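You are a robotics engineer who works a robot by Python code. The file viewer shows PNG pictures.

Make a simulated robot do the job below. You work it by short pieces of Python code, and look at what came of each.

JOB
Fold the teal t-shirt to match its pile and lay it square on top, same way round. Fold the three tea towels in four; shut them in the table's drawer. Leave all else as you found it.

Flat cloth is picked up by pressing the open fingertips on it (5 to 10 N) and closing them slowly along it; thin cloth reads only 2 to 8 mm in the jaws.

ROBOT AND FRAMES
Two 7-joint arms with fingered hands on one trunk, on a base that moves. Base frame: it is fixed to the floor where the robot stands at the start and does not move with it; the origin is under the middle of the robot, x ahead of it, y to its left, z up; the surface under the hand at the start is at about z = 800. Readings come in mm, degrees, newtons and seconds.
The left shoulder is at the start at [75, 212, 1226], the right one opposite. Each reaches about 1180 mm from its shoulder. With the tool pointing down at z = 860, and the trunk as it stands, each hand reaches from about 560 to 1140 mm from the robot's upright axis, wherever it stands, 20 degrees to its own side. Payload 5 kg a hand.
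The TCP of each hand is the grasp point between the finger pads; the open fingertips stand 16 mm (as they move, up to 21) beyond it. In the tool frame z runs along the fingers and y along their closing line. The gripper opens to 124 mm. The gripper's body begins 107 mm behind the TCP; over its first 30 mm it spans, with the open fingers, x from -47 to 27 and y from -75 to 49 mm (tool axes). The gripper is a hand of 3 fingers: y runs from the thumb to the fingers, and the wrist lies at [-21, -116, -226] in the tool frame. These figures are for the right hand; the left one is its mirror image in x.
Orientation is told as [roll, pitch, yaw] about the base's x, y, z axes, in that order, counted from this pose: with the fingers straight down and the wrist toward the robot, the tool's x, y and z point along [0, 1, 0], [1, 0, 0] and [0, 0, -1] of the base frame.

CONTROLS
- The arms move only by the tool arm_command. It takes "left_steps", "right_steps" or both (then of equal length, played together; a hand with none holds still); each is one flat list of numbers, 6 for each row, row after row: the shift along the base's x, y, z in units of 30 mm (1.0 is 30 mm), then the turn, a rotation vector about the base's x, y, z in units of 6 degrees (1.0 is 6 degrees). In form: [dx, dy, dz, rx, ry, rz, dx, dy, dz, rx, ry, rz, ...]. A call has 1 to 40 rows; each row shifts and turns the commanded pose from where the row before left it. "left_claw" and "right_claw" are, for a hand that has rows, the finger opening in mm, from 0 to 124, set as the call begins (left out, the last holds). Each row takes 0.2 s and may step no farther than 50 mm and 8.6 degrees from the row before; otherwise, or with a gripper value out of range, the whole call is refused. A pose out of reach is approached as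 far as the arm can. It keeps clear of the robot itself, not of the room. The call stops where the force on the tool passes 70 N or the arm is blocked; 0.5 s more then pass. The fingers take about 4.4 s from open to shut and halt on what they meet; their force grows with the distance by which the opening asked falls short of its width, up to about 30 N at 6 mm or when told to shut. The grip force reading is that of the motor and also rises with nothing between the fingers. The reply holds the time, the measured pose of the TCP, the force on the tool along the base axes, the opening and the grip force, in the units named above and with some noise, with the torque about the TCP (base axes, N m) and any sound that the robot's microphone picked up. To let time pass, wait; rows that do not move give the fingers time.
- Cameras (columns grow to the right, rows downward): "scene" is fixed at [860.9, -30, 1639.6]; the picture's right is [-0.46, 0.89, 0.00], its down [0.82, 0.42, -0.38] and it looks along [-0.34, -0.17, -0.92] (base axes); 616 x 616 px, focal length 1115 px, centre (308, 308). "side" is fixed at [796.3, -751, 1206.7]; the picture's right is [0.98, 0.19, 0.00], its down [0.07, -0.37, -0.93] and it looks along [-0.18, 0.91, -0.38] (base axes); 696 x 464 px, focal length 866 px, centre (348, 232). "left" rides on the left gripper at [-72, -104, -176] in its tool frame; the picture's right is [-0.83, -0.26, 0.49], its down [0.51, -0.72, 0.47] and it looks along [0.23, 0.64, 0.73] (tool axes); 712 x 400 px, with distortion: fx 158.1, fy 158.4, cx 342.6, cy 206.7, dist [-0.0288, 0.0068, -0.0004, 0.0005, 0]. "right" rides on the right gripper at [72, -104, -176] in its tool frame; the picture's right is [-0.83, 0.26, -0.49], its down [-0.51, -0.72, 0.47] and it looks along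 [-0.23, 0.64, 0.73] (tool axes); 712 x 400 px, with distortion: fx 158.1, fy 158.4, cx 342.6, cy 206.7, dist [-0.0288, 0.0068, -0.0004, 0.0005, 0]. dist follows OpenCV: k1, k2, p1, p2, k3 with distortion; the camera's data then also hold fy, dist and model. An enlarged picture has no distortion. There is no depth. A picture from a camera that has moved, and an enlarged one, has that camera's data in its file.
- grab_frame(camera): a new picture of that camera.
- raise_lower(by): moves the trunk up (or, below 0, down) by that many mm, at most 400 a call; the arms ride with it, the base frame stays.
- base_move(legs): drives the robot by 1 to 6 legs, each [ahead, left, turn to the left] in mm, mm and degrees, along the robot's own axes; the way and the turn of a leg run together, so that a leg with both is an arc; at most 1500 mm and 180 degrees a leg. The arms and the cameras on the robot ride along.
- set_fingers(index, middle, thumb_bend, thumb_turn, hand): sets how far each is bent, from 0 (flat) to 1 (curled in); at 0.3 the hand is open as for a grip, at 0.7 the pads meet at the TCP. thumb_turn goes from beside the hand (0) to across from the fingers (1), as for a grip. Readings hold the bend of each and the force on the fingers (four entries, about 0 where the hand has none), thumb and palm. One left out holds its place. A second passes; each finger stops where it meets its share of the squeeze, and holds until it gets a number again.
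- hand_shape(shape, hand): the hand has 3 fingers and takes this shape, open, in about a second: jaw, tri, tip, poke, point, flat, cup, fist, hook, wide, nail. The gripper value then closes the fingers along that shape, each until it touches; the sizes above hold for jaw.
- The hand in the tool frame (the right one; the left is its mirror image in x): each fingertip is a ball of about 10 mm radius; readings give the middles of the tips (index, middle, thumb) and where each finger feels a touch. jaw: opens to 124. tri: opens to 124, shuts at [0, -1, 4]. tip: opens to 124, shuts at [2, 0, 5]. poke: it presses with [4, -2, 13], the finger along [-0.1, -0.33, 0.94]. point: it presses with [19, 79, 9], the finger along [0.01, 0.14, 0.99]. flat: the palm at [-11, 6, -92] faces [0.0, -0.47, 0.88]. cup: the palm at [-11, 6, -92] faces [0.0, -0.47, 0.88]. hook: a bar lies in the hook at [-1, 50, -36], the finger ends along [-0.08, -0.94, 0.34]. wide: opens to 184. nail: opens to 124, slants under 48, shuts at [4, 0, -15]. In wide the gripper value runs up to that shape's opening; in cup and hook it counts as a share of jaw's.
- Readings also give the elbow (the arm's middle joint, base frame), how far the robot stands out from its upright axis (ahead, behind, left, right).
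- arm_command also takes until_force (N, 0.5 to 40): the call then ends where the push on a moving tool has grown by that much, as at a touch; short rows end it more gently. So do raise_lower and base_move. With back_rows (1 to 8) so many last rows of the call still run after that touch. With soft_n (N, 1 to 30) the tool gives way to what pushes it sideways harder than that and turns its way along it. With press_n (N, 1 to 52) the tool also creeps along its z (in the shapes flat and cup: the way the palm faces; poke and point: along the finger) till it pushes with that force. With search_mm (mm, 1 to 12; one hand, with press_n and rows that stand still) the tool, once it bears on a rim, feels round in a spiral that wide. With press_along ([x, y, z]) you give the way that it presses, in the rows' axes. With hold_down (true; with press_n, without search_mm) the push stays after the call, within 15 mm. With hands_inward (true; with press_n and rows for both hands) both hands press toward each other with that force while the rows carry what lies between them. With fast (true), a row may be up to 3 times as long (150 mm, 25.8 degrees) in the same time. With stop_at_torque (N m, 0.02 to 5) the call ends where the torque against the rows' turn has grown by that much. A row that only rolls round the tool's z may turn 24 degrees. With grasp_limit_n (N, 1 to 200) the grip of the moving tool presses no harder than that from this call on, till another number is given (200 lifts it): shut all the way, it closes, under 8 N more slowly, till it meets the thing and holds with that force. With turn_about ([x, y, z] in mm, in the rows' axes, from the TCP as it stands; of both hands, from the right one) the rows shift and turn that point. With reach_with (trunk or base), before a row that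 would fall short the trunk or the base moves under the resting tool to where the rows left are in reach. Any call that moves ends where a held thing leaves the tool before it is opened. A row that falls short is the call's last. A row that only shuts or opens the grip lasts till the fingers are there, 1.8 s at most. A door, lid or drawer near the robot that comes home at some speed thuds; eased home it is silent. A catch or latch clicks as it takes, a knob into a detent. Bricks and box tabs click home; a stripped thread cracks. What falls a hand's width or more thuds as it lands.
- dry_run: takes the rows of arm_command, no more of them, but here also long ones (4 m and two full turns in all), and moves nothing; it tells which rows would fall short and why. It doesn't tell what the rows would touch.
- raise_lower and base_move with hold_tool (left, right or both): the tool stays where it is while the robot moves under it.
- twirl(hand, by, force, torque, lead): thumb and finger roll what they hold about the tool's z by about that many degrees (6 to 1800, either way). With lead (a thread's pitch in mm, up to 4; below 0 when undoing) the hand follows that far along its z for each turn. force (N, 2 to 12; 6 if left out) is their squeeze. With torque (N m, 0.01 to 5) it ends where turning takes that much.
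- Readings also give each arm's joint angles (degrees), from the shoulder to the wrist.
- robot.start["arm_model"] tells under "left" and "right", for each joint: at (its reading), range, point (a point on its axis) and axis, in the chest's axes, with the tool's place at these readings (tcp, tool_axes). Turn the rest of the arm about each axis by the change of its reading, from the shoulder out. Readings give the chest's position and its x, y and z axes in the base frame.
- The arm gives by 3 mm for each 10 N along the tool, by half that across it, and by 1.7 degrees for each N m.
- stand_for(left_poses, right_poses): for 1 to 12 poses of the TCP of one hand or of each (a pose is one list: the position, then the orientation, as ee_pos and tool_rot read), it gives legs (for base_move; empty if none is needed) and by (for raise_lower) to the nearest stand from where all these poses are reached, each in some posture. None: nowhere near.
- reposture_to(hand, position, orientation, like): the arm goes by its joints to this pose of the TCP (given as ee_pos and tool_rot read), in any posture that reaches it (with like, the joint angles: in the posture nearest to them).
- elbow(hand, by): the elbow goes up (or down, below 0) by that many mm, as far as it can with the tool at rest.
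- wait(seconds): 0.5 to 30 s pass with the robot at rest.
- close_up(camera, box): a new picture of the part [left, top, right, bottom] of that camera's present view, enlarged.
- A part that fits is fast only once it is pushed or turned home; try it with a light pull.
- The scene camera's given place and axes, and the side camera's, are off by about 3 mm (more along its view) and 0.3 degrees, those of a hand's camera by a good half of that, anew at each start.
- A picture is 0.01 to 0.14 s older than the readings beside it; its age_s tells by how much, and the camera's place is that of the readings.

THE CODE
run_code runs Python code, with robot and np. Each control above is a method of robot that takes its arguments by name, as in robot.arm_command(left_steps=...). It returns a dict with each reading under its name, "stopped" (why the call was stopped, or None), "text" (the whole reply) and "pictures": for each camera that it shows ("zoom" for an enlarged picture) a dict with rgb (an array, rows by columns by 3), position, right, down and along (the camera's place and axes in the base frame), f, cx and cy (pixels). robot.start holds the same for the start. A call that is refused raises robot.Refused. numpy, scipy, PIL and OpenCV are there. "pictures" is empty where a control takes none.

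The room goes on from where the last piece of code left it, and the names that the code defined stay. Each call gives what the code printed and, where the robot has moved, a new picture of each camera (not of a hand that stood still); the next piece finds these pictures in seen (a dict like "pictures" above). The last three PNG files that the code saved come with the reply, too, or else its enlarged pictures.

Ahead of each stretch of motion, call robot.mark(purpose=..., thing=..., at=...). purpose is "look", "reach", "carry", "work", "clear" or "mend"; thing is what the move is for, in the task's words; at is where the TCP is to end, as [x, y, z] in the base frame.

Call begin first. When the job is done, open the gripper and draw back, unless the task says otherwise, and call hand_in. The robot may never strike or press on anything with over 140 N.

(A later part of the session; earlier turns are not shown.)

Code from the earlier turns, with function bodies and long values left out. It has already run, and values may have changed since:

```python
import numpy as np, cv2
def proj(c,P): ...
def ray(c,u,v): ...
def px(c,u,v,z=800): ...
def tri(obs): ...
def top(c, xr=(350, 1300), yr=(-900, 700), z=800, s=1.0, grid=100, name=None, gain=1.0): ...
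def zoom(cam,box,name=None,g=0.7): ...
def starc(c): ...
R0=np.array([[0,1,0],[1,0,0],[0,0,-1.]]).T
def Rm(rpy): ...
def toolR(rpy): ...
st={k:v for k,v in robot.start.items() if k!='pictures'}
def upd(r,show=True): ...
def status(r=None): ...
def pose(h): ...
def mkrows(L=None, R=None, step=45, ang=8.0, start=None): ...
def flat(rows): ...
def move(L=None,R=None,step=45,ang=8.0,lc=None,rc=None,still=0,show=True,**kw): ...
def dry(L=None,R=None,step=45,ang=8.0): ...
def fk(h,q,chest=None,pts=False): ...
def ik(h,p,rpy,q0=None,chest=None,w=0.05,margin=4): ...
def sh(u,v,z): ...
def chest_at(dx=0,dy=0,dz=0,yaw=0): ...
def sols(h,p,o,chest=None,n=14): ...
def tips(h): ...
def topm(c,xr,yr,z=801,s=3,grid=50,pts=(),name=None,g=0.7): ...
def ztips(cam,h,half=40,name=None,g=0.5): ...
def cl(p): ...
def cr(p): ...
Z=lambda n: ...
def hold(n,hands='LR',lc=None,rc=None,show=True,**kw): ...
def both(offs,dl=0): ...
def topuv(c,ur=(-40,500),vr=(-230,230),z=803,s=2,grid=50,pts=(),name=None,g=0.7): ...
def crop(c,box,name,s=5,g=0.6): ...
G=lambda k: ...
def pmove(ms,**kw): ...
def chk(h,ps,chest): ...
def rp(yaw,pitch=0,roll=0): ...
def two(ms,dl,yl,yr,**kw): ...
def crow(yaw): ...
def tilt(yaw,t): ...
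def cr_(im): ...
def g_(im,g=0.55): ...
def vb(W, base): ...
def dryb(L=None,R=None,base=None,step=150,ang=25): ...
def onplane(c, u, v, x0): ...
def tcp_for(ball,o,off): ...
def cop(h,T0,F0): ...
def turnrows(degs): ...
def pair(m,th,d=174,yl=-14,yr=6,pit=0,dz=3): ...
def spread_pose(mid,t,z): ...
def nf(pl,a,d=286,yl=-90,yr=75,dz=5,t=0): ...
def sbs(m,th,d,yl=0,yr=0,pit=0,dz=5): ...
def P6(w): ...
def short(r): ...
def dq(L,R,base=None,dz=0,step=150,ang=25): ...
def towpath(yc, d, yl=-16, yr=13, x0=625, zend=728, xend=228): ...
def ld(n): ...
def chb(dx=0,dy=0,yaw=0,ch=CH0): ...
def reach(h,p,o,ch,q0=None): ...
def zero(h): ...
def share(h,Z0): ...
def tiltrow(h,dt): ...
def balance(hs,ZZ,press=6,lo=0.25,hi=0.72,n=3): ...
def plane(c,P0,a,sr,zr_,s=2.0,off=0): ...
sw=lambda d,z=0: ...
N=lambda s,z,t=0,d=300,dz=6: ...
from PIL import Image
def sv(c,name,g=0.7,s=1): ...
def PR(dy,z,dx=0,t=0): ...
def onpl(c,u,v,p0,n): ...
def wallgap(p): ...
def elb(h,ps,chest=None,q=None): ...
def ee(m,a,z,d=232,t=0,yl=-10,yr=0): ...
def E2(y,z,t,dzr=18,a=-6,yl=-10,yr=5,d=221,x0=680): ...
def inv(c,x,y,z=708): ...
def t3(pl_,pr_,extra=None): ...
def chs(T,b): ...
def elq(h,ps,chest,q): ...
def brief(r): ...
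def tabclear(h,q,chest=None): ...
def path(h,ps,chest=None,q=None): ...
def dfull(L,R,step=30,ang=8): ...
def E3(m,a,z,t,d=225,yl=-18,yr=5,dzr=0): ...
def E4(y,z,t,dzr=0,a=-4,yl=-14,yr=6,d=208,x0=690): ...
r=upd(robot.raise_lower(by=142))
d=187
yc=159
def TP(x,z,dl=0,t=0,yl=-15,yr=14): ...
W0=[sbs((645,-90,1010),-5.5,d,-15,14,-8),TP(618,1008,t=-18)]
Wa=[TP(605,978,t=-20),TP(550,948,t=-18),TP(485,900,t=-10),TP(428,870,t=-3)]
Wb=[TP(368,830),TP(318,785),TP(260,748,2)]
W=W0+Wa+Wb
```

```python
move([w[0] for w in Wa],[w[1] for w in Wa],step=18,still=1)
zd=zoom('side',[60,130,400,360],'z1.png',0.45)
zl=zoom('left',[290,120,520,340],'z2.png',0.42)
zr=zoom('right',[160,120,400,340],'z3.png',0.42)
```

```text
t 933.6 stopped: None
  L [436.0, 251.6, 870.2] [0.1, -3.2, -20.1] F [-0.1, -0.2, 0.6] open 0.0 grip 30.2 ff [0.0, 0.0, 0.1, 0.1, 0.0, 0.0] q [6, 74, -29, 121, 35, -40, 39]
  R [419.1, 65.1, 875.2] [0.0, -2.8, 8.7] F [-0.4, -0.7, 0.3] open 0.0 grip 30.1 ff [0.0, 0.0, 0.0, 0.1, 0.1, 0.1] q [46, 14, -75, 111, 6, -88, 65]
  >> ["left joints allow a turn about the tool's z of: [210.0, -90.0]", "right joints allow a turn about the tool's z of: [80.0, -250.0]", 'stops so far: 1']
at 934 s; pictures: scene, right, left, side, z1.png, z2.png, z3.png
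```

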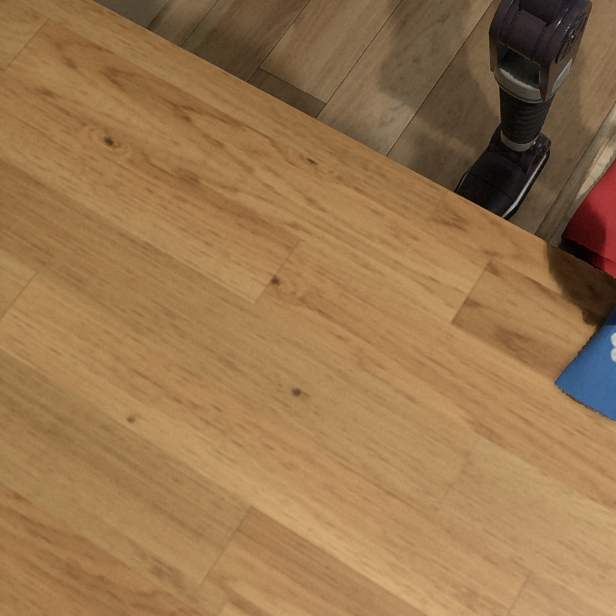

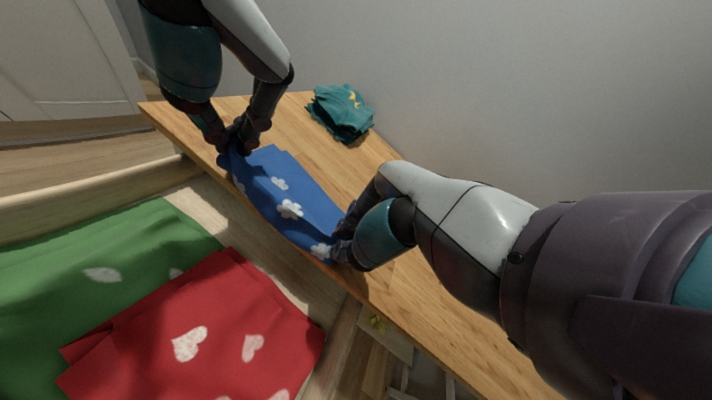

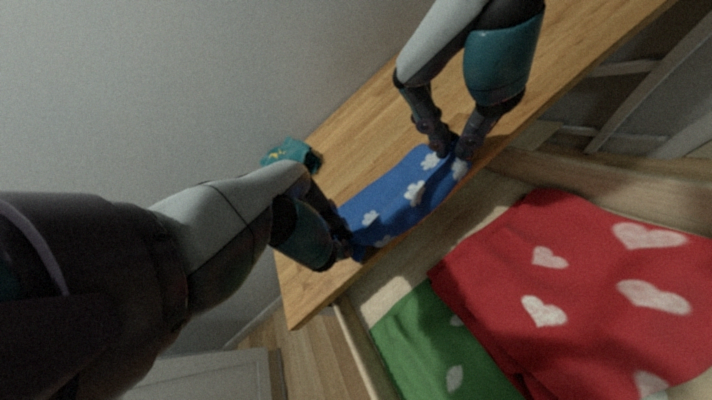

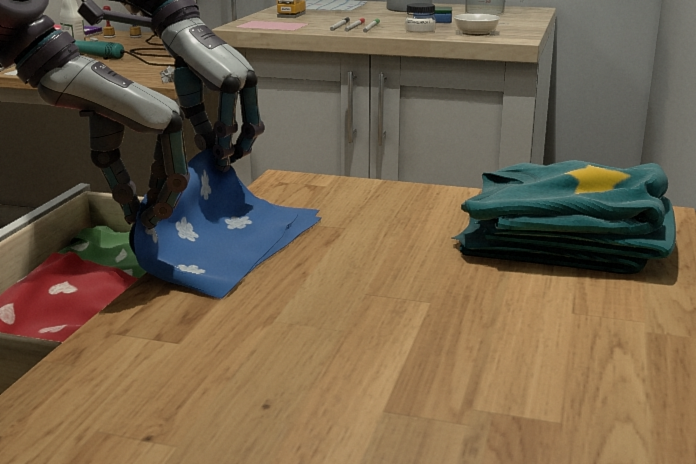

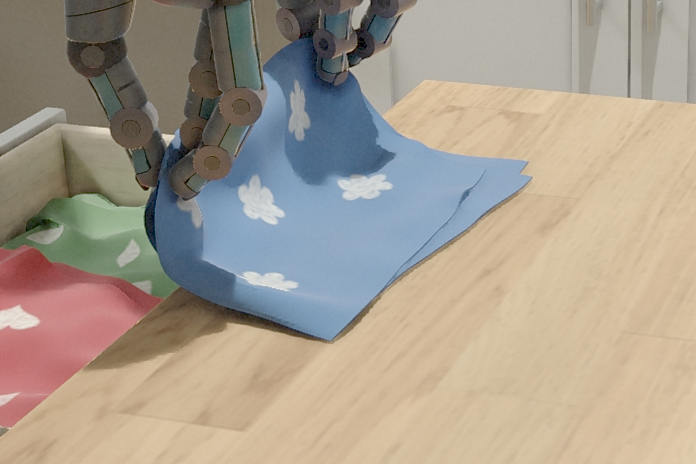

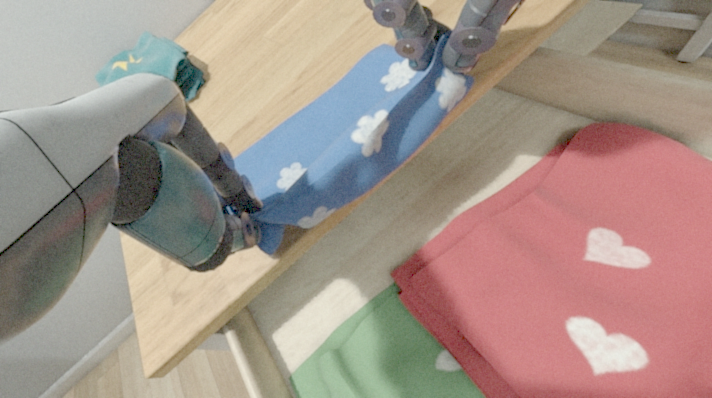

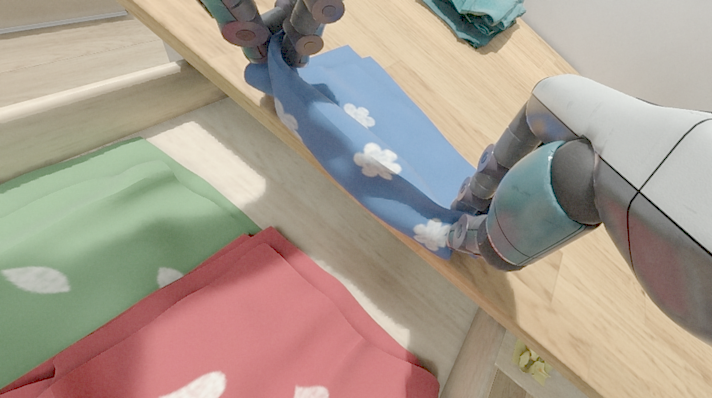

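```python
move([w[0] for w in Wb],[w[1] for w in Wb],step=15,still=2)
zd=zoom('side',[0,160,260,380],'z1.png',0.45)
zl=zoom('left',[250,110,520,360],'z2.png',0.42)
zr=zoom('right',[130,90,420,330],'z3.png',0.42)
```

```text
t 937.2 stopped: None
  L [268.5, 266.4, 750.4] [0.0, 0.3, -20.4] F [-0.3, -0.3, 0.4] open 0.0 grip 30.0 ff [0.0, 0.0, 0.1, 0.0, 0.0, 0.0] q [-24, 74, -22, 123, 4, -31, 60]
  R [252.3, 80.3, 752.8] [0.2, -0.2, 8.6] F [-0.3, -0.5, 0.7] open 0.0 grip 30.1 ff [0.0, 0.0, 0.0, 0.1, 0.0, 0.0] q [33, 16, -87, 113, -9, -88, 75]
  >> ["left joints allow a turn about the tool's z of: [20.0, -100.0]", "right joints allow a turn about the tool's z of: [60.0, -100.0]", 'stops so far: 1']
at 938 s; pictures: scene, right, left, side, z1.png, z2.png, z3.png
```

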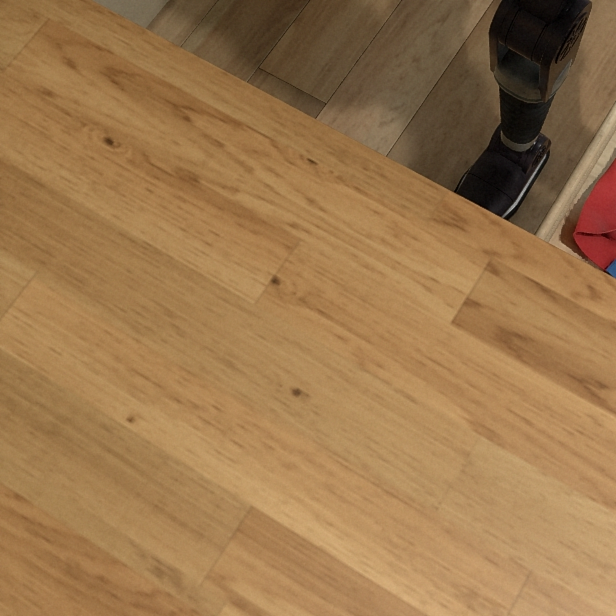

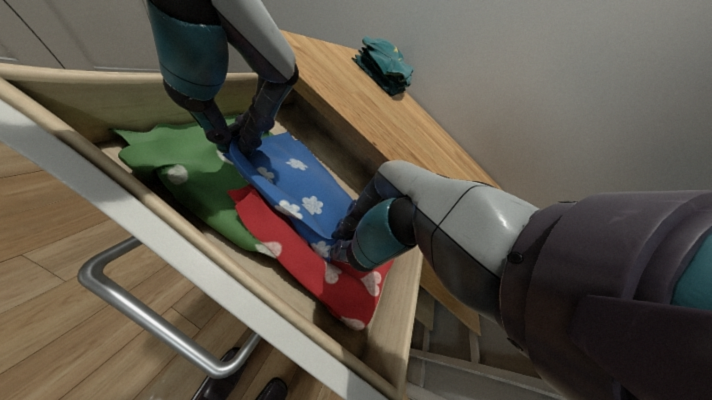

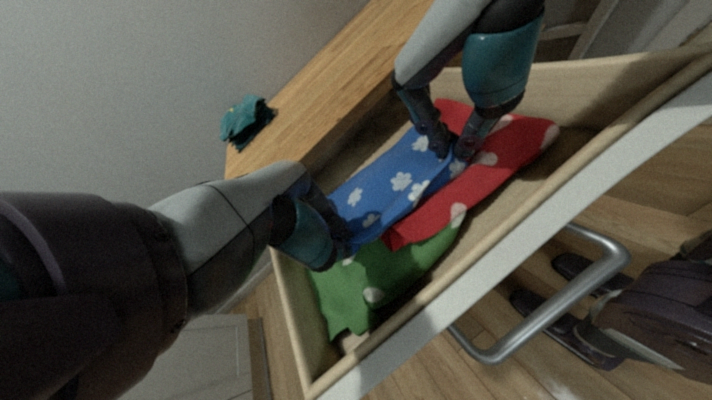

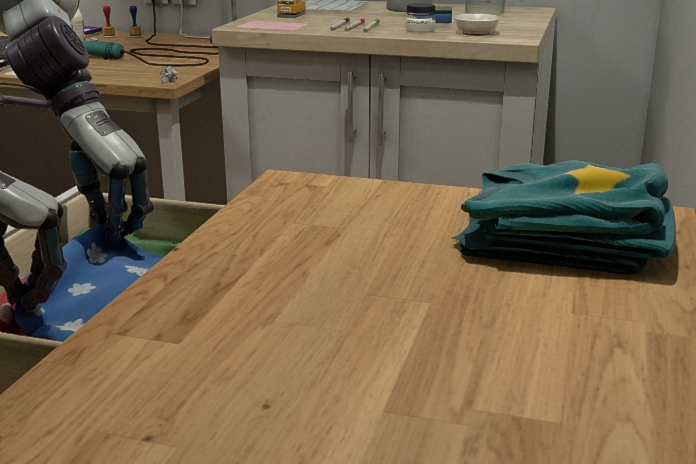

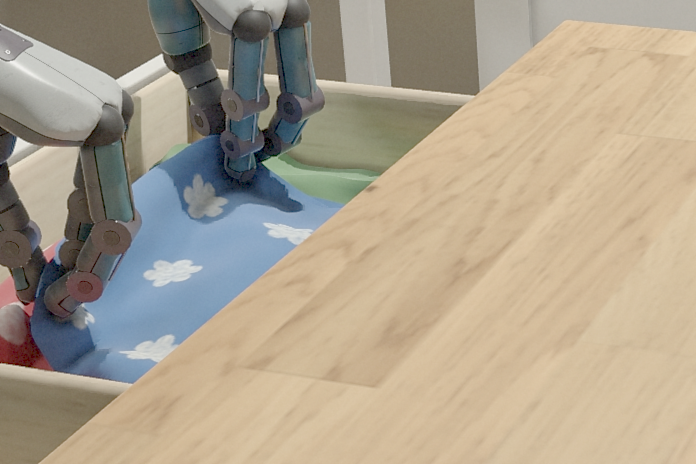

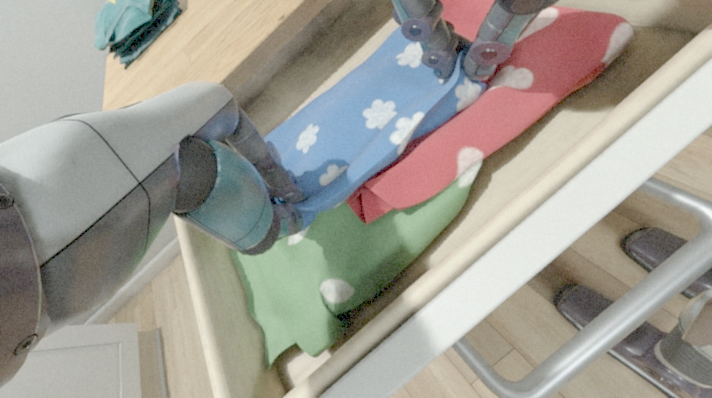

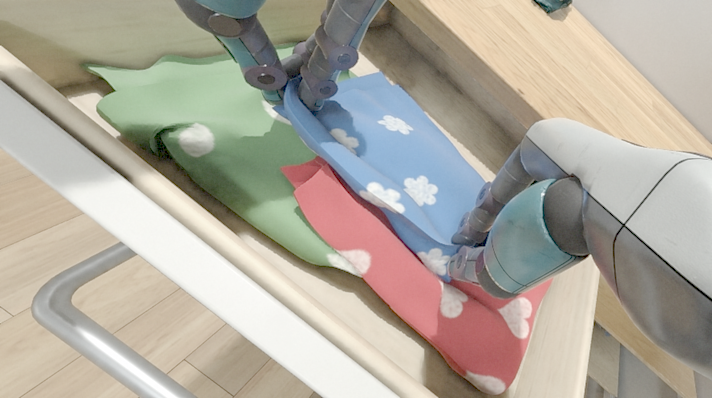

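```python
pl,ol=pose('left'); pr,orr=pose('right')
robot.mark(purpose='clear',thing='blue tea towel',at=[275,262,880])
move([(pl+[-5,0,3],ol)],[(pr+[-5,0,3],orr)],step=1.2,lc=36,rc=36,show=False)
L=[(pl+[-3,0,60],ol),((280,255,880),tilt(-24,-5))]; R=[(pr+[-3,0,60],orr),((290,20,885),tilt(12,-4))]
print(dfull(L,R,step=40))
move(L,R,step=26,still=1)
zd=zoom('side',[0,160,260,380],'z1.png',0.5)
Lc=G('left'); Rc=G('right')
b=topm(Lc,(130,450),(-80,400),z=720,s=1.9,g=0.55); c=topm(Rc,(130,450),(-80,400),z=720,s=1.9,g=0.55)
Image.fromarray(np.hstack([b,c])).save('lr.png')
zr=zoom('right',[20,120,360,380],'z3.png',0.45)
```

```text
>> ["left joints allow a turn about the tool's z of: [20.0, -100.0]", "right joints allow a turn about the tool's z of: [60.0, -100.0]", 'stops so far: 1']
['every row is in reach']
t 941.5 stopped: None
  L [279.6, 255.6, 880.4] [0.0, -5.1, -24.0] F [-0.2, -0.1, 0.5] open 36.7 grip 0.1 ff [0.1, 0.1, 0.1, 0.0, 0.0, 0.0] q [-26, 102, -25, 136, -22, -33, 104]
  R [290.3, 19.7, 885.8] [0.2, -4.1, 12.0] F [-0.8, -0.7, 0.3] open 36.7 grip 0.0 ff [0.1, 0.1, 0.0, 0.1, 0.0, 0.0] q [41, 23, -81, 129, -2, -94, 68]
  >> ["left joints allow a turn about the tool's z of: [290.0, -90.0]", "right joints allow a turn about the tool's z of: [50.0, -290.0]", 'stops so far: 1']
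at 942 s; pictures: scene, right, left, side, z1.png, lr.png, z3.png
```

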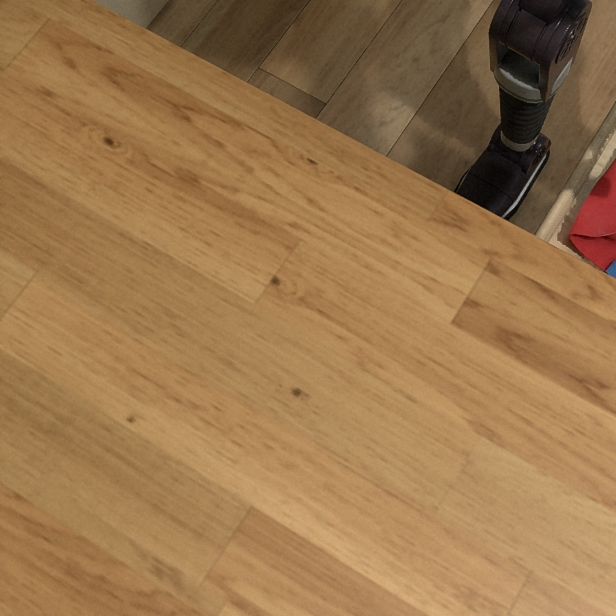

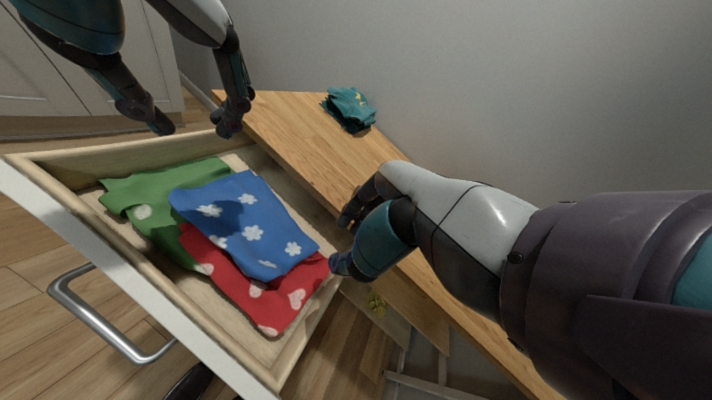

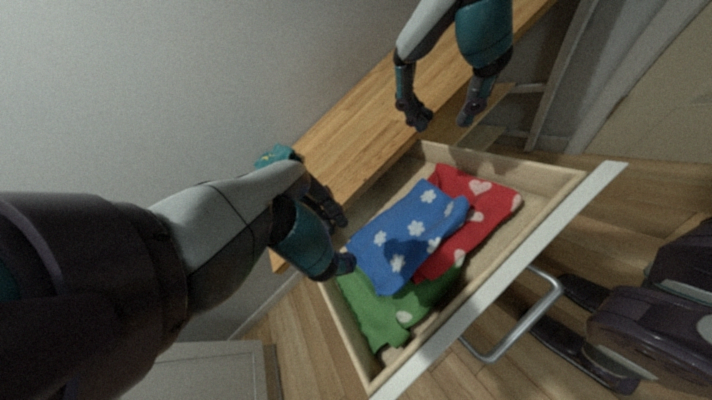

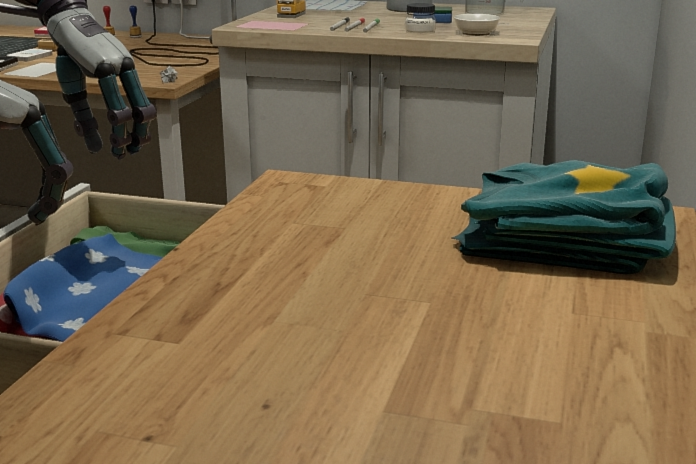

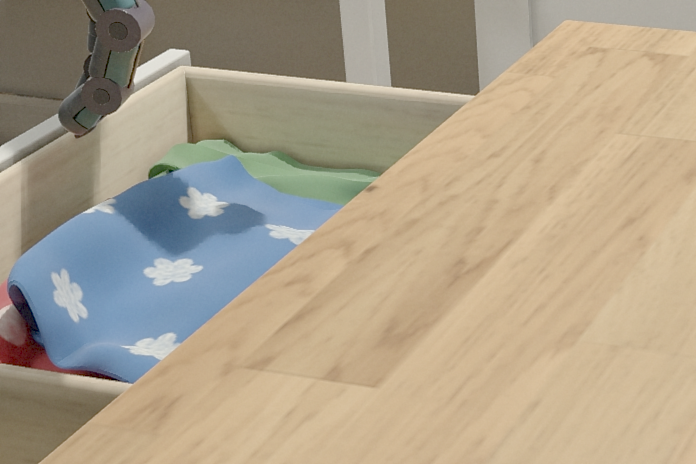

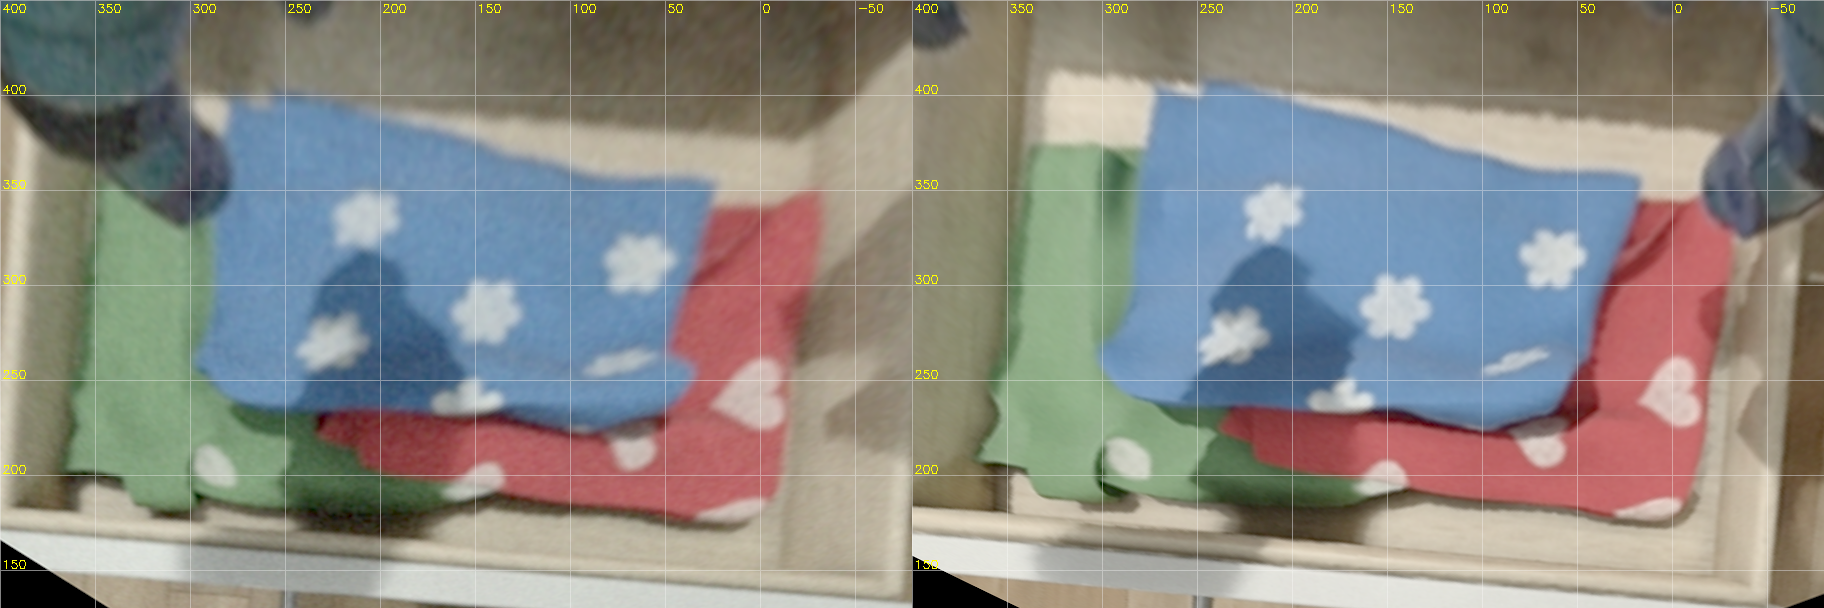

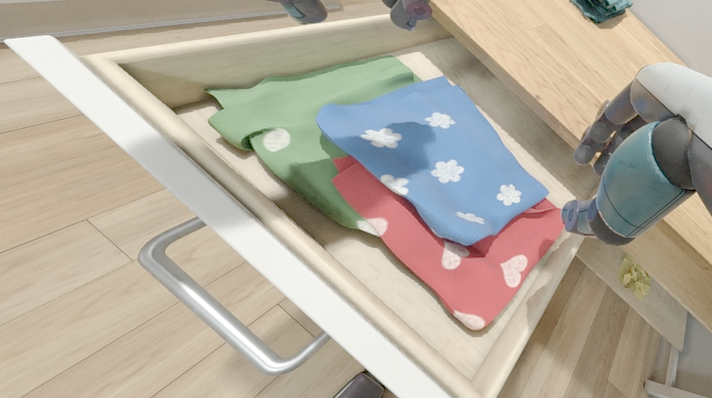

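```python
def t4(pl_,pr_,extra=None,z=720):
    o=[]
    if pl_: o.append((Lc,*np.ravel(proj(Lc,np.array([*pl_,z])))[:2]))
    if pr_: o.append((Rc,*np.ravel(proj(Rc,np.array([*pr_,z])))[:2]))
    if extra: o.append((zd,*extra))
    return tri(o)
print('flower slope',t4((258,74),(260,82),(68,295)))
print('flower front',t4((238,155),(240,174),(101,206)))
print('flower mid',t4((286,145),(288,146),(172,270)))
print('flower L',t4((270,225),(273,231),(204,203)))
print('flower R',t4((311,63),(313,63),(153,347)))
print('left front corner',t4((255,296),(263,302),(232,156)))
print('tube end top',t4((252,35),None,(12,280)))
zl=zoom('left',[330,130,540,320],'z2.png',0.42)
zr=zoom('right',[200,200,350,340],'z3.png',0.45)
zs=zoom('scene',[500,150,616,290],'z1.png',0.5)
```

```text
flower slope (array([251.6,  82.1, 740.7]), [2.2, 2.5, 1.8])
flower front (array([228.6, 163. , 757.9]), [2.3, 2.8, 1.1])
flower mid (array([282.1, 145. , 729.5]), [2.6, 2.6, 2.4])
flower L (array([264.4, 223.6, 737.3]), [2.4, 3.0, 1.9])
flower R (array([309.9,  63.6, 723.7]), [1.3, 1.5, 0.9])
left front corner (array([251.8, 289.9, 740.7]), [4.6, 5.5, 1.6])
tube end top (array([235.8,  58.7, 760.7]), [3.0, 3.0])
at 942 s; pictures: z2.png, z3.png, z1.png
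```

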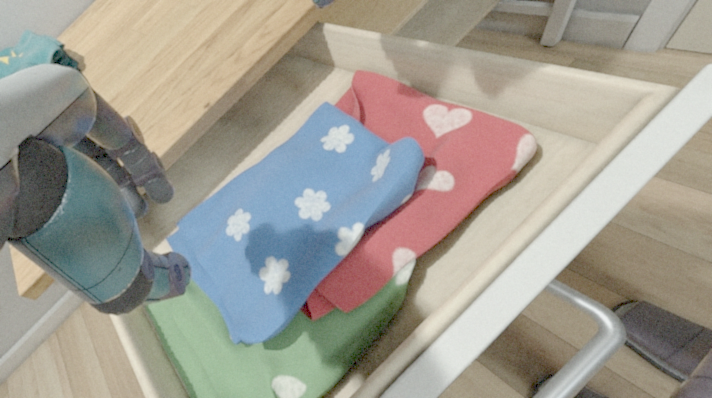

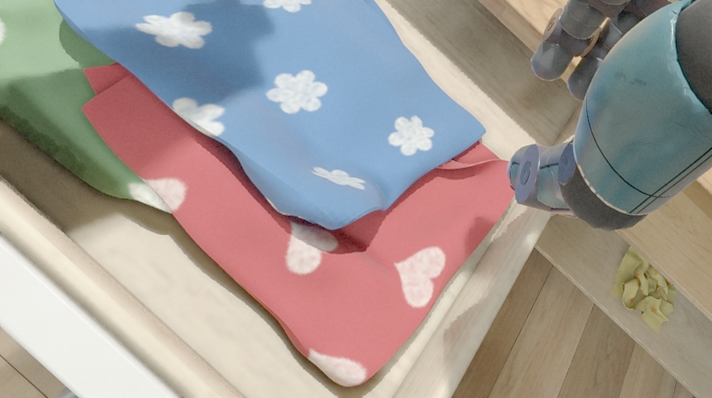

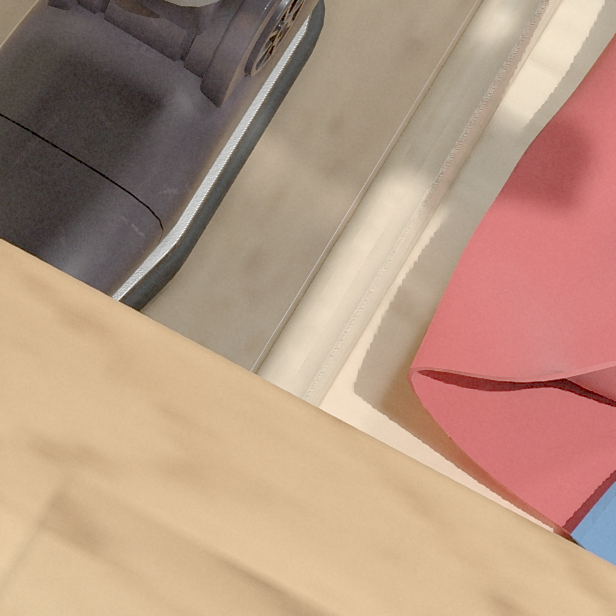

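```python
oh=tilt(-20,-50)
hz=(oh.as_matrix()@R0)[:,2]; print(hz)
for yaw in (-20,-10,0,10,25):
    o=tilt(yaw,-50)
    L=[((215,262,860),tilt((yaw-24)/2,-25)),((110,215,830),tilt(yaw,-45)),((71,190,741),o),((97,179.6,718),o),((240,166,718),o),((384.2,153.2,717),o)]
    print(yaw,dfull(L,None,step=40))
R=[((250,60,820),tilt(12,-2)),((238,72,790),tilt(12,0)),((238,72,735),tilt(12,0)),((236,110,785),tilt(12,0)),((232,160,785),tilt(12,0)),((232,160,745),tilt(12,0))]
print(dfull(None,R,step=40))
```

```text
[ 0.71984631 -0.26200263 -0.64278761]
-20 ['every row is in reach']
-10 ['every row is in reach']
0 ['every row is in reach']
10 ["left hand would fall short: row 10, 11 (row 10: the arm would meet the robot's body; short by 8.0 mm and 0.0 degrees; another posture of the arm reaches the last pose; with reach_with the robot looks for a place from which the rows are in reach)"]
25 ["left hand would fall short: row 10, 11, 12 (row 10: the arm would meet the robot's body; short by 25.0 mm and 1.0 degrees; another posture of the arm reaches the last pose; with reach_with the robot looks for a place from which the rows are in reach)"]
['every row is in reach']
at 942 s; pictures: scene, side
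```

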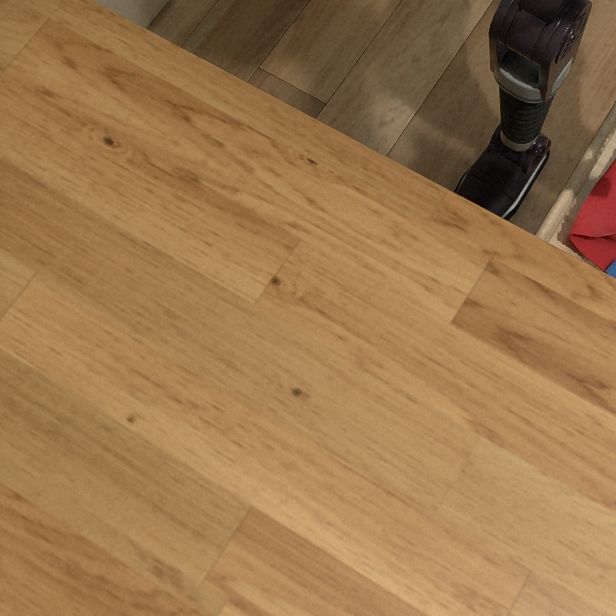

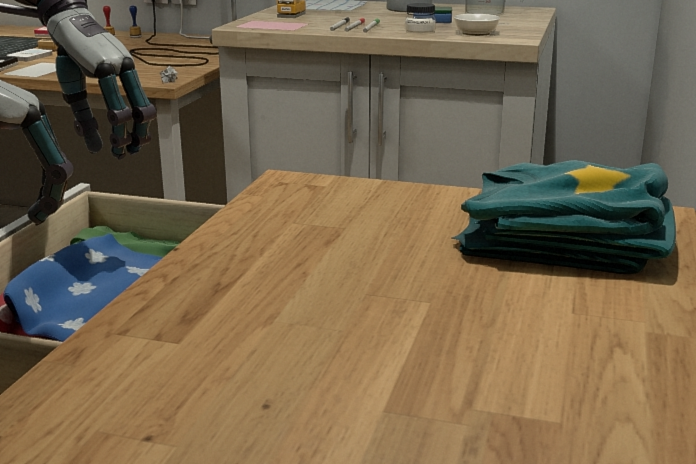

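```python
robot.mark(purpose='work',thing='blue tea towel',at=[238,74,735])
move(None,[((252,62,825),tilt(12,-2)),((240,74,788),tilt(12,0))],step=20,rc=14,show=False)
move(None,[((236,74,733),tilt(12,0))],step=10,until_force=4)
move(None,[((238,84,800),tilt(12,0))],step=20,still=2)
zd=zoom('side',[0,160,260,380],'z1.png',0.5)
zl=zoom('left',[330,130,540,320],'z2.png',0.42)
```

```text
>> ["right joints allow a turn about the tool's z of: [50.0, -280.0]", 'stops so far: 1']
t 946.2 stopped: None
  L [279.7, 255.4, 880.5] [0.0, -5.1, -24.0] F [-0.1, -0.4, 0.8] open 36.7 grip 0.1 ff [0.1, 0.0, 0.0, 0.0, 0.1, 0.1] q [-26, 102, -25, 136, -22, -33, 104]
  R [236.2, 73.6, 733.5] [-0.1, 0.0, 12.4] F [-0.5, -0.6, 1.0] open 13.2 grip 0.0 ff [0.1, 0.1, 0.0, 0.1, 0.0, 0.0] q [33, 18, -89, 113, -10, -84, 74]
  >> ["right joints allow a turn about the tool's z of: [60.0, -90.0]", 'stops so far: 1']
t 947.7 stopped: None
  L [279.8, 255.3, 880.6] [0.0, -5.1, -24.0] F [-0.1, -0.4, 0.6] open 36.7 grip 0.1 ff [0.0, 0.1, 0.0, 0.1, 0.0, 0.1] q [-26, 102, -25, 136, -22, -33, 103]
  R [239.0, 83.5, 800.2] [-0.1, 0.0, 11.9] F [-0.6, -0.5, 0.4] open 13.2 grip 0.2 ff [0.0, 0.0, 0.0, 0.0, 0.0, 0.0] q [35, 16, -87, 119, -7, -92, 71]
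  >> ["right joints allow a turn about the tool's z of: [50.0, -220.0]", 'stops so far: 1']
at 948 s; pictures: scene, right, side, z1.png, z2.png
```

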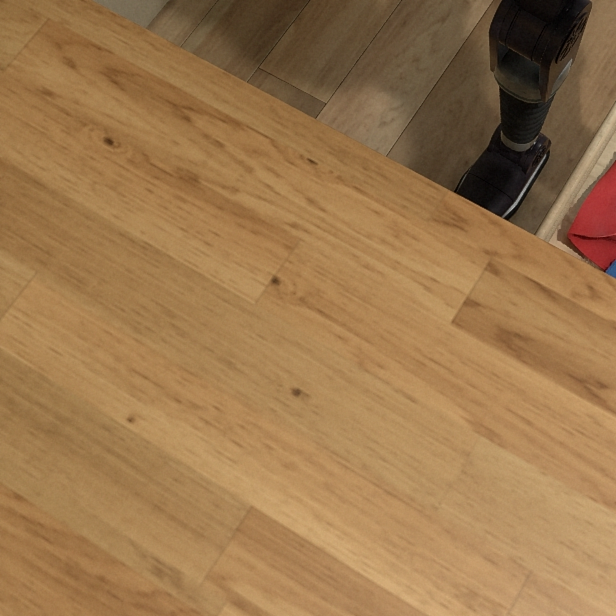

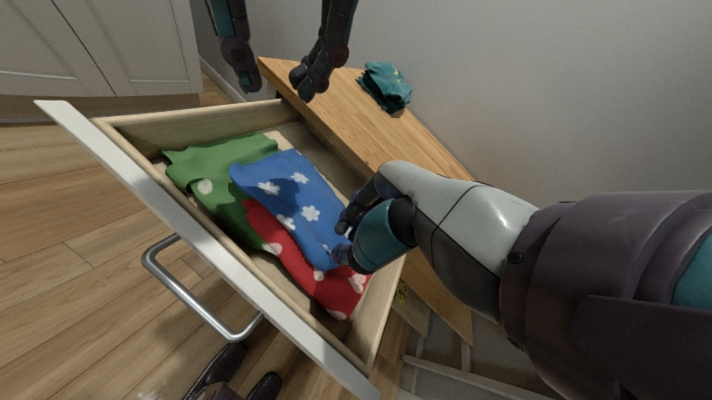

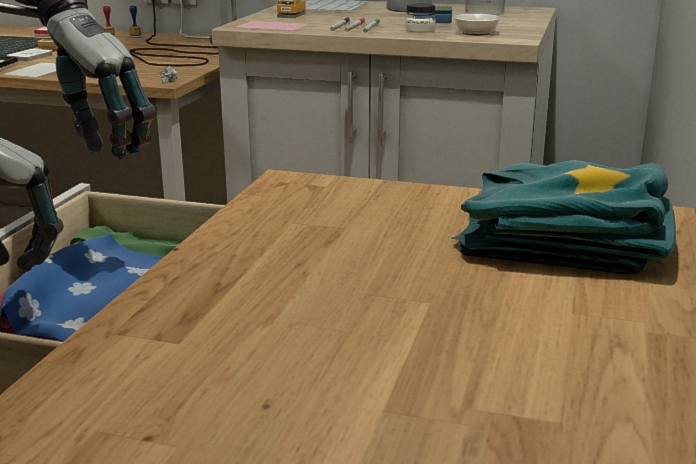

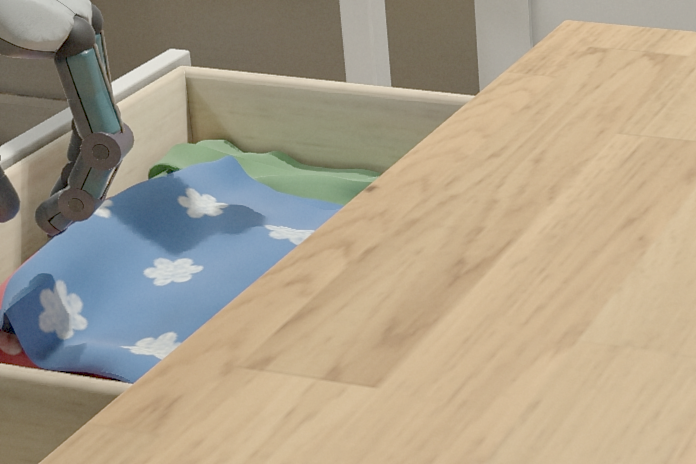

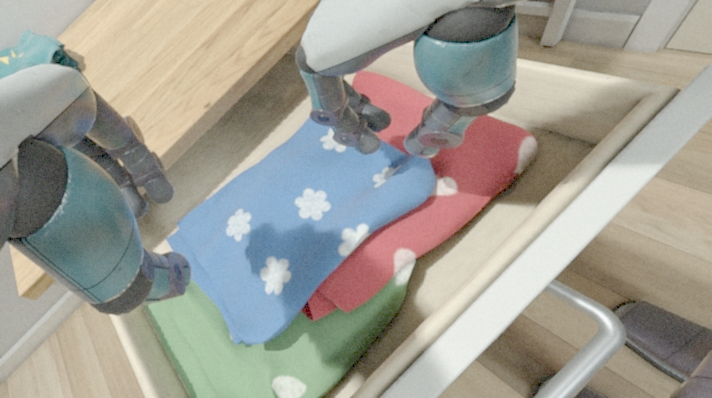

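```python
L=[((255,215,850),tilt(-22,-2)),((234,166,785),tilt(-20,0))]
R=[((270,-20,880),tilt(14,-5)),((330,-200,930),tilt(18,-12))]
print(dfull(L,R)); path('right',R); path('left',L+[((231,166,733),tilt(-20,0)),((222,172,810),tilt(-20,-4)),((120,200,830),tilt(-20,-35)),((71,190,741),oh),((97,179.6,718),oh),((384.2,153.2,717),oh)])
```

```text
['every row is in reach']
  r [270, -20, 880] [39, 29, -82, 133, -3, -90, 68] err 0.0 elbow [102.0, -506.0, 1007.0] wall 357 table 335
  r [330, -200, 930] [44, 58, -76, 140, 5, -64, 65] err 0.1 elbow [28.0, -684.0, 1152.0] wall 173 table 384
  l [255, 215, 850] [-18, 86, -29, 138, -3, -39, 75] err 0.1 elbow [-17.0, 612.0, 1316.0] wall 1458 table 397
  l [234, 166, 785] [-11, 70, -37, 134, -2, -47, 64] err 0.0 elbow [-59.0, 582.0, 1192.0] wall 1424 table 367
  l [231, 166, 733] [-12, 65, -39, 128, -6, -44, 62] err 0.0 elbow [-74.0, 566.0, 1157.0] wall 1407 table 342
  l [222, 172, 810] [-18, 74, -34, 137, -12, -45, 72] err 0.0 elbow [-64.0, 595.0, 1226.0] wall 1437 table 399
  l [120, 200, 830] [-33, 78, -50, 130, -91, -63, 128] err 0.2 elbow [-87.0, 606.0, 1266.0] wall 1445 table 544
  l [71, 190, 741] [-28, 61, -57, 107, -115, -73, 141] err 0.1 elbow [-162.0, 555.0, 1156.0] wall 1388 table 593
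  l [97, 180, 718] [-25, 59, -57, 104, -114, -70, 142] err 0.0 elbow [-160.0, 542.0, 1133.0] wall 1376 table 566
  l [384, 153, 717] [-1, 53, -50, 99, -103, -45, 144] err 0.0 elbow [-58.0, 507.0, 1068.0] wall 1350 table 277
at 948 s; pictures: scene, side
```

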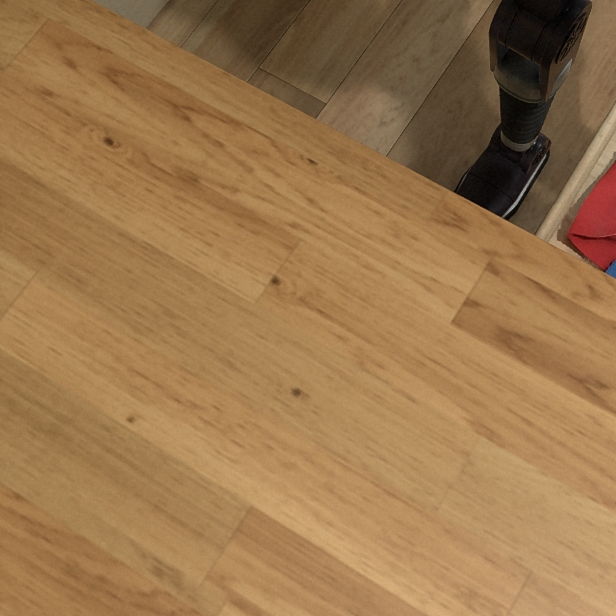

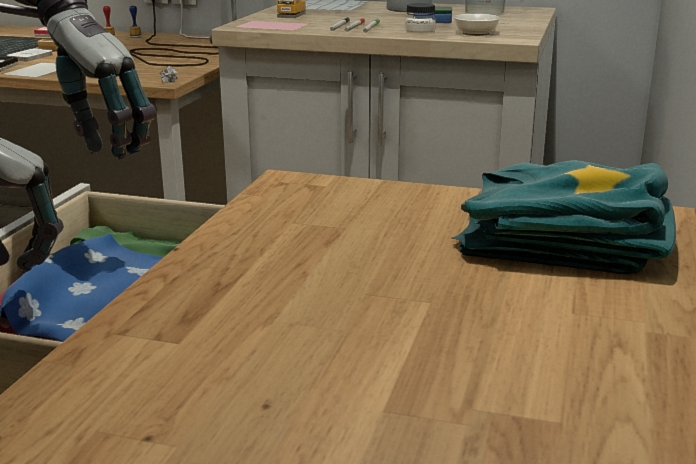

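```python
R=[((265,-10,870),tilt(13,-4)),((290,-110,905),tilt(14,-8))]
print(dfull(L,R))
robot.mark(purpose='work',thing='blue tea towel',at=[231,166,735])
move(L,R,step=28,lc=14,rc=50,show=False)
move([((229,166,732),tilt(-20,0))],None,step=10,until_force=4)
robot.mark(purpose='reach',thing='drawer',at=[97,180,718])
move([((226,170,800),tilt(-20,-3)),((175,190,835),tilt(-20,-18))],None,step=22,lc=32,still=1)
zd=zoom('side',[0,160,260,380],'z1.png',0.5)
zr=zoom('right',[20,60,360,330],'z3.png',0.45)
zl=zoom('left',[330,130,560,330],'z2.png',0.42)
```

```text
['every row is in reach']
  >> ["left joints allow a turn about the tool's z of: [40.0, -110.0]", "right joints allow a turn about the tool's z of: [70.0, -310.0]", 'stops so far: 1']
t 952.7 stopped: None
  L [228.8, 165.2, 733.3] [0.1, -0.1, -20.1] F [-0.3, -0.1, 2.5] open 12.7 grip 0.1 ff [0.0, 0.1, 0.0, 0.1, 0.1, 0.0] q [-20, 59, -28, 128, -2, -43, 52]
  R [289.1, -109.8, 904.8] [0.0, -8.0, 14.1] F [-0.3, -0.8, 0.6] open 50.0 grip 0.0 ff [0.0, 0.0, 0.0, 0.0, 0.0, 0.0] q [41, 43, -80, 139, -1, -82, 68]
  >> ["left joints allow a turn about the tool's z of: [40.0, -110.0]", 'stops so far: 1']
t 954.9 stopped: None
  L [175.5, 190.0, 834.7] [-0.1, -17.9, -19.9] F [-0.1, -0.3, 0.8] open 33.2 grip 0.0 ff [0.0, 0.1, 0.0, 0.0, 0.0, 0.0] q [-55, 67, -7, 139, -48, -35, 91]
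  R [289.8, -109.5, 905.0] [0.0, -8.0, 14.1] F [-0.4, -0.7, 0.2] open 50.0 grip 0.0 ff [0.0, 0.0, 0.1, 0.0, 0.1, 0.0] q [41, 42, -80, 139, -1, -82, 68]
  >> ["left joints allow a turn about the tool's z of: [40.0, -140.0]", 'stops so far: 1']
at 955 s; pictures: scene, right, left, side, z1.png, z3.png, z2.png
```

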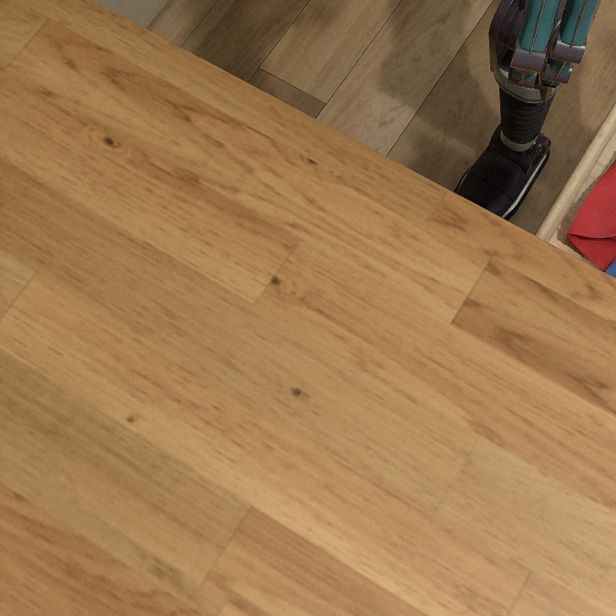

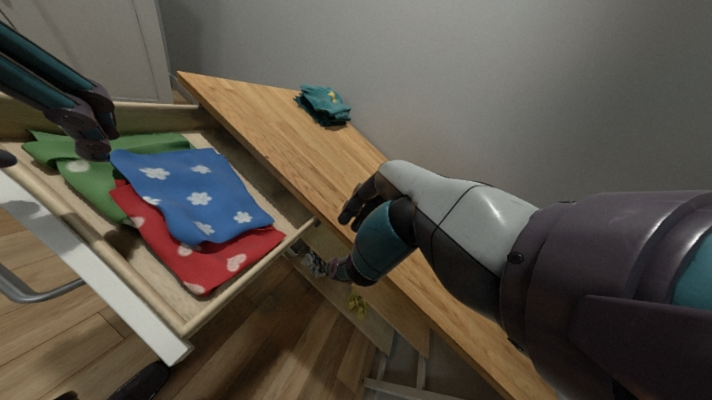

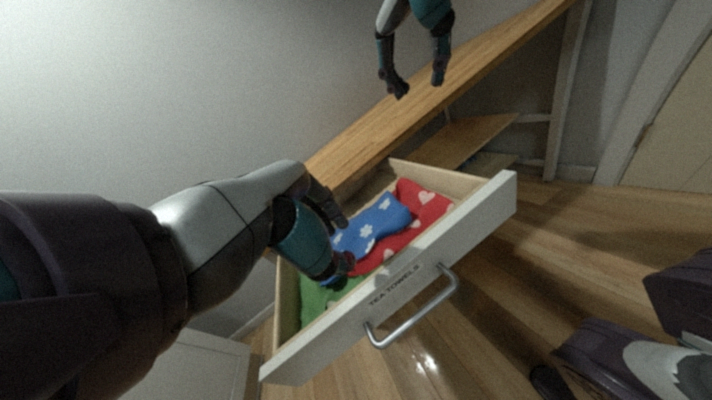

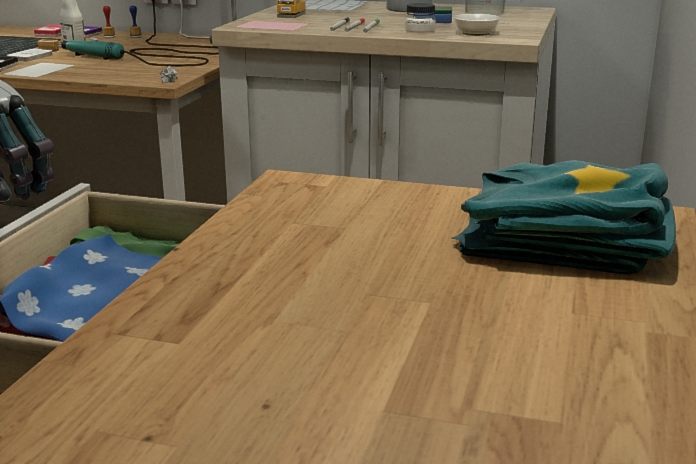

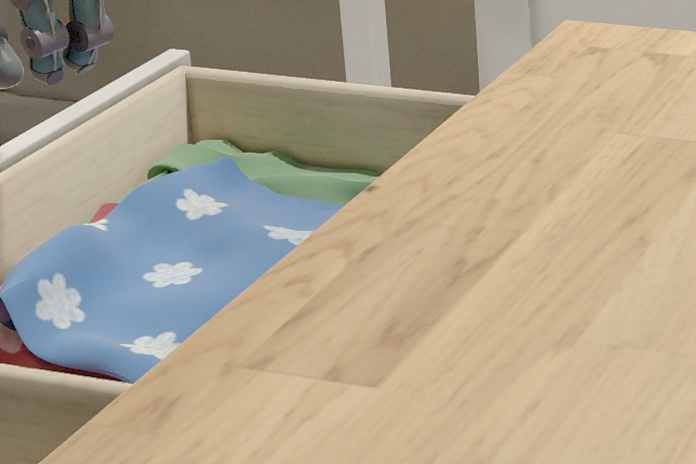

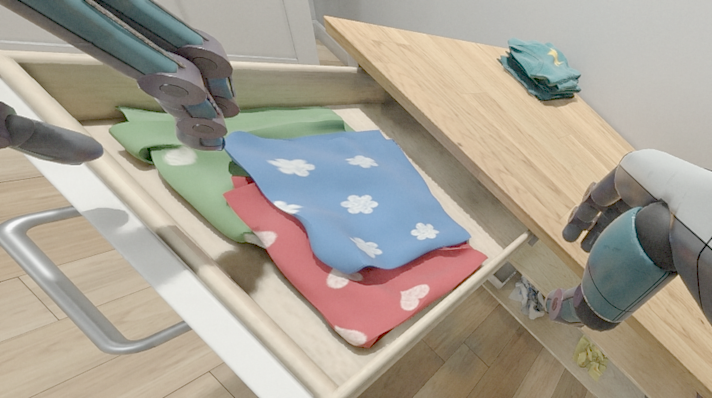

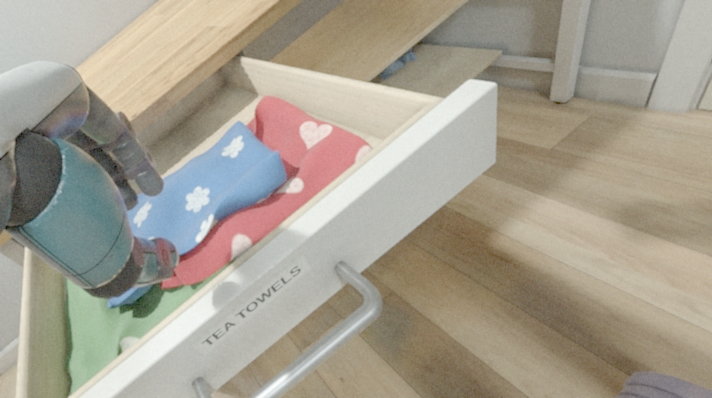

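```python
print('crest',tri([(zd,95,225),(zr,288,207),(zl,205,230)]))
print('flower',tri([(zd,58,301),(zr,366,246)]),'corner',tri([(zd,230,157),(zr,232,135)]))
Lc=G('left'); Rc=G('right')
print('handle R bend',tri([(zl,377,308),(zr,110,345)]),'L bend',tri([(Lc,377,346),(zr,8,232)]))
L=[((110,205,825),tilt(-20,-36)),((68,192,770),tilt(-20,-48)),((71,190,741),oh),((97,179.6,718),oh),((240,166,718),oh),((384.2,153.2,717),oh),((350,166,748),oh)]
print(dfull(L,None,step=25)); path('left',L)
```

```text
crest (array([223.2, 164.7, 743. ]), [2.8, 4.3, 3.2])
flower (array([245.8,  79.3, 739. ]), [1.2, 1.2]) corner (array([250.3, 283.7, 741.1]), [2.6, 2.6])
handle R bend (array([ 94.2, 119.7, 718.5]), [2.9, 2.9]) L bend (array([108.7, 251.5, 709.7]), [0.8, 0.8])
['every row is in reach']
  l [110, 205, 825] [-57, 68, -22, 128, -100, -52, 131] err 0.1 elbow [-182.0, 591.0, 1264.0] wall 1422 table 553
  l [68, 192, 770] [-47, 57, -33, 113, -122, -62, 144] err 0.1 elbow [-237.0, 548.0, 1190.0] wall 1374 table 595
  l [71, 190, 741] [-43, 54, -36, 107, -125, -63, 147] err 0.0 elbow [-243.0, 531.0, 1162.0] wall 1357 table 593
  l [97, 180, 718] [-38, 51, -36, 104, -125, -60, 148] err 0.0 elbow [-239.0, 517.0, 1135.0] wall 1343 table 566
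  l [240, 166, 718] [-26, 50, -33, 105, -119, -47, 148] err 0.0 elbow [-189.0, 505.0, 1090.0] wall 1336 table 422
  l [384, 153, 717] [-12, 46, -33, 99, -115, -35, 149] err 0.0 elbow [-122.0, 475.0, 1038.0] wall 1313 table 277
  l [350, 166, 748] [-18, 49, -29, 105, -113, -36, 147] err 0.0 elbow [-147.0, 500.0, 1069.0] wall 1335 table 312
at 955 s; pictures: scene, side
```

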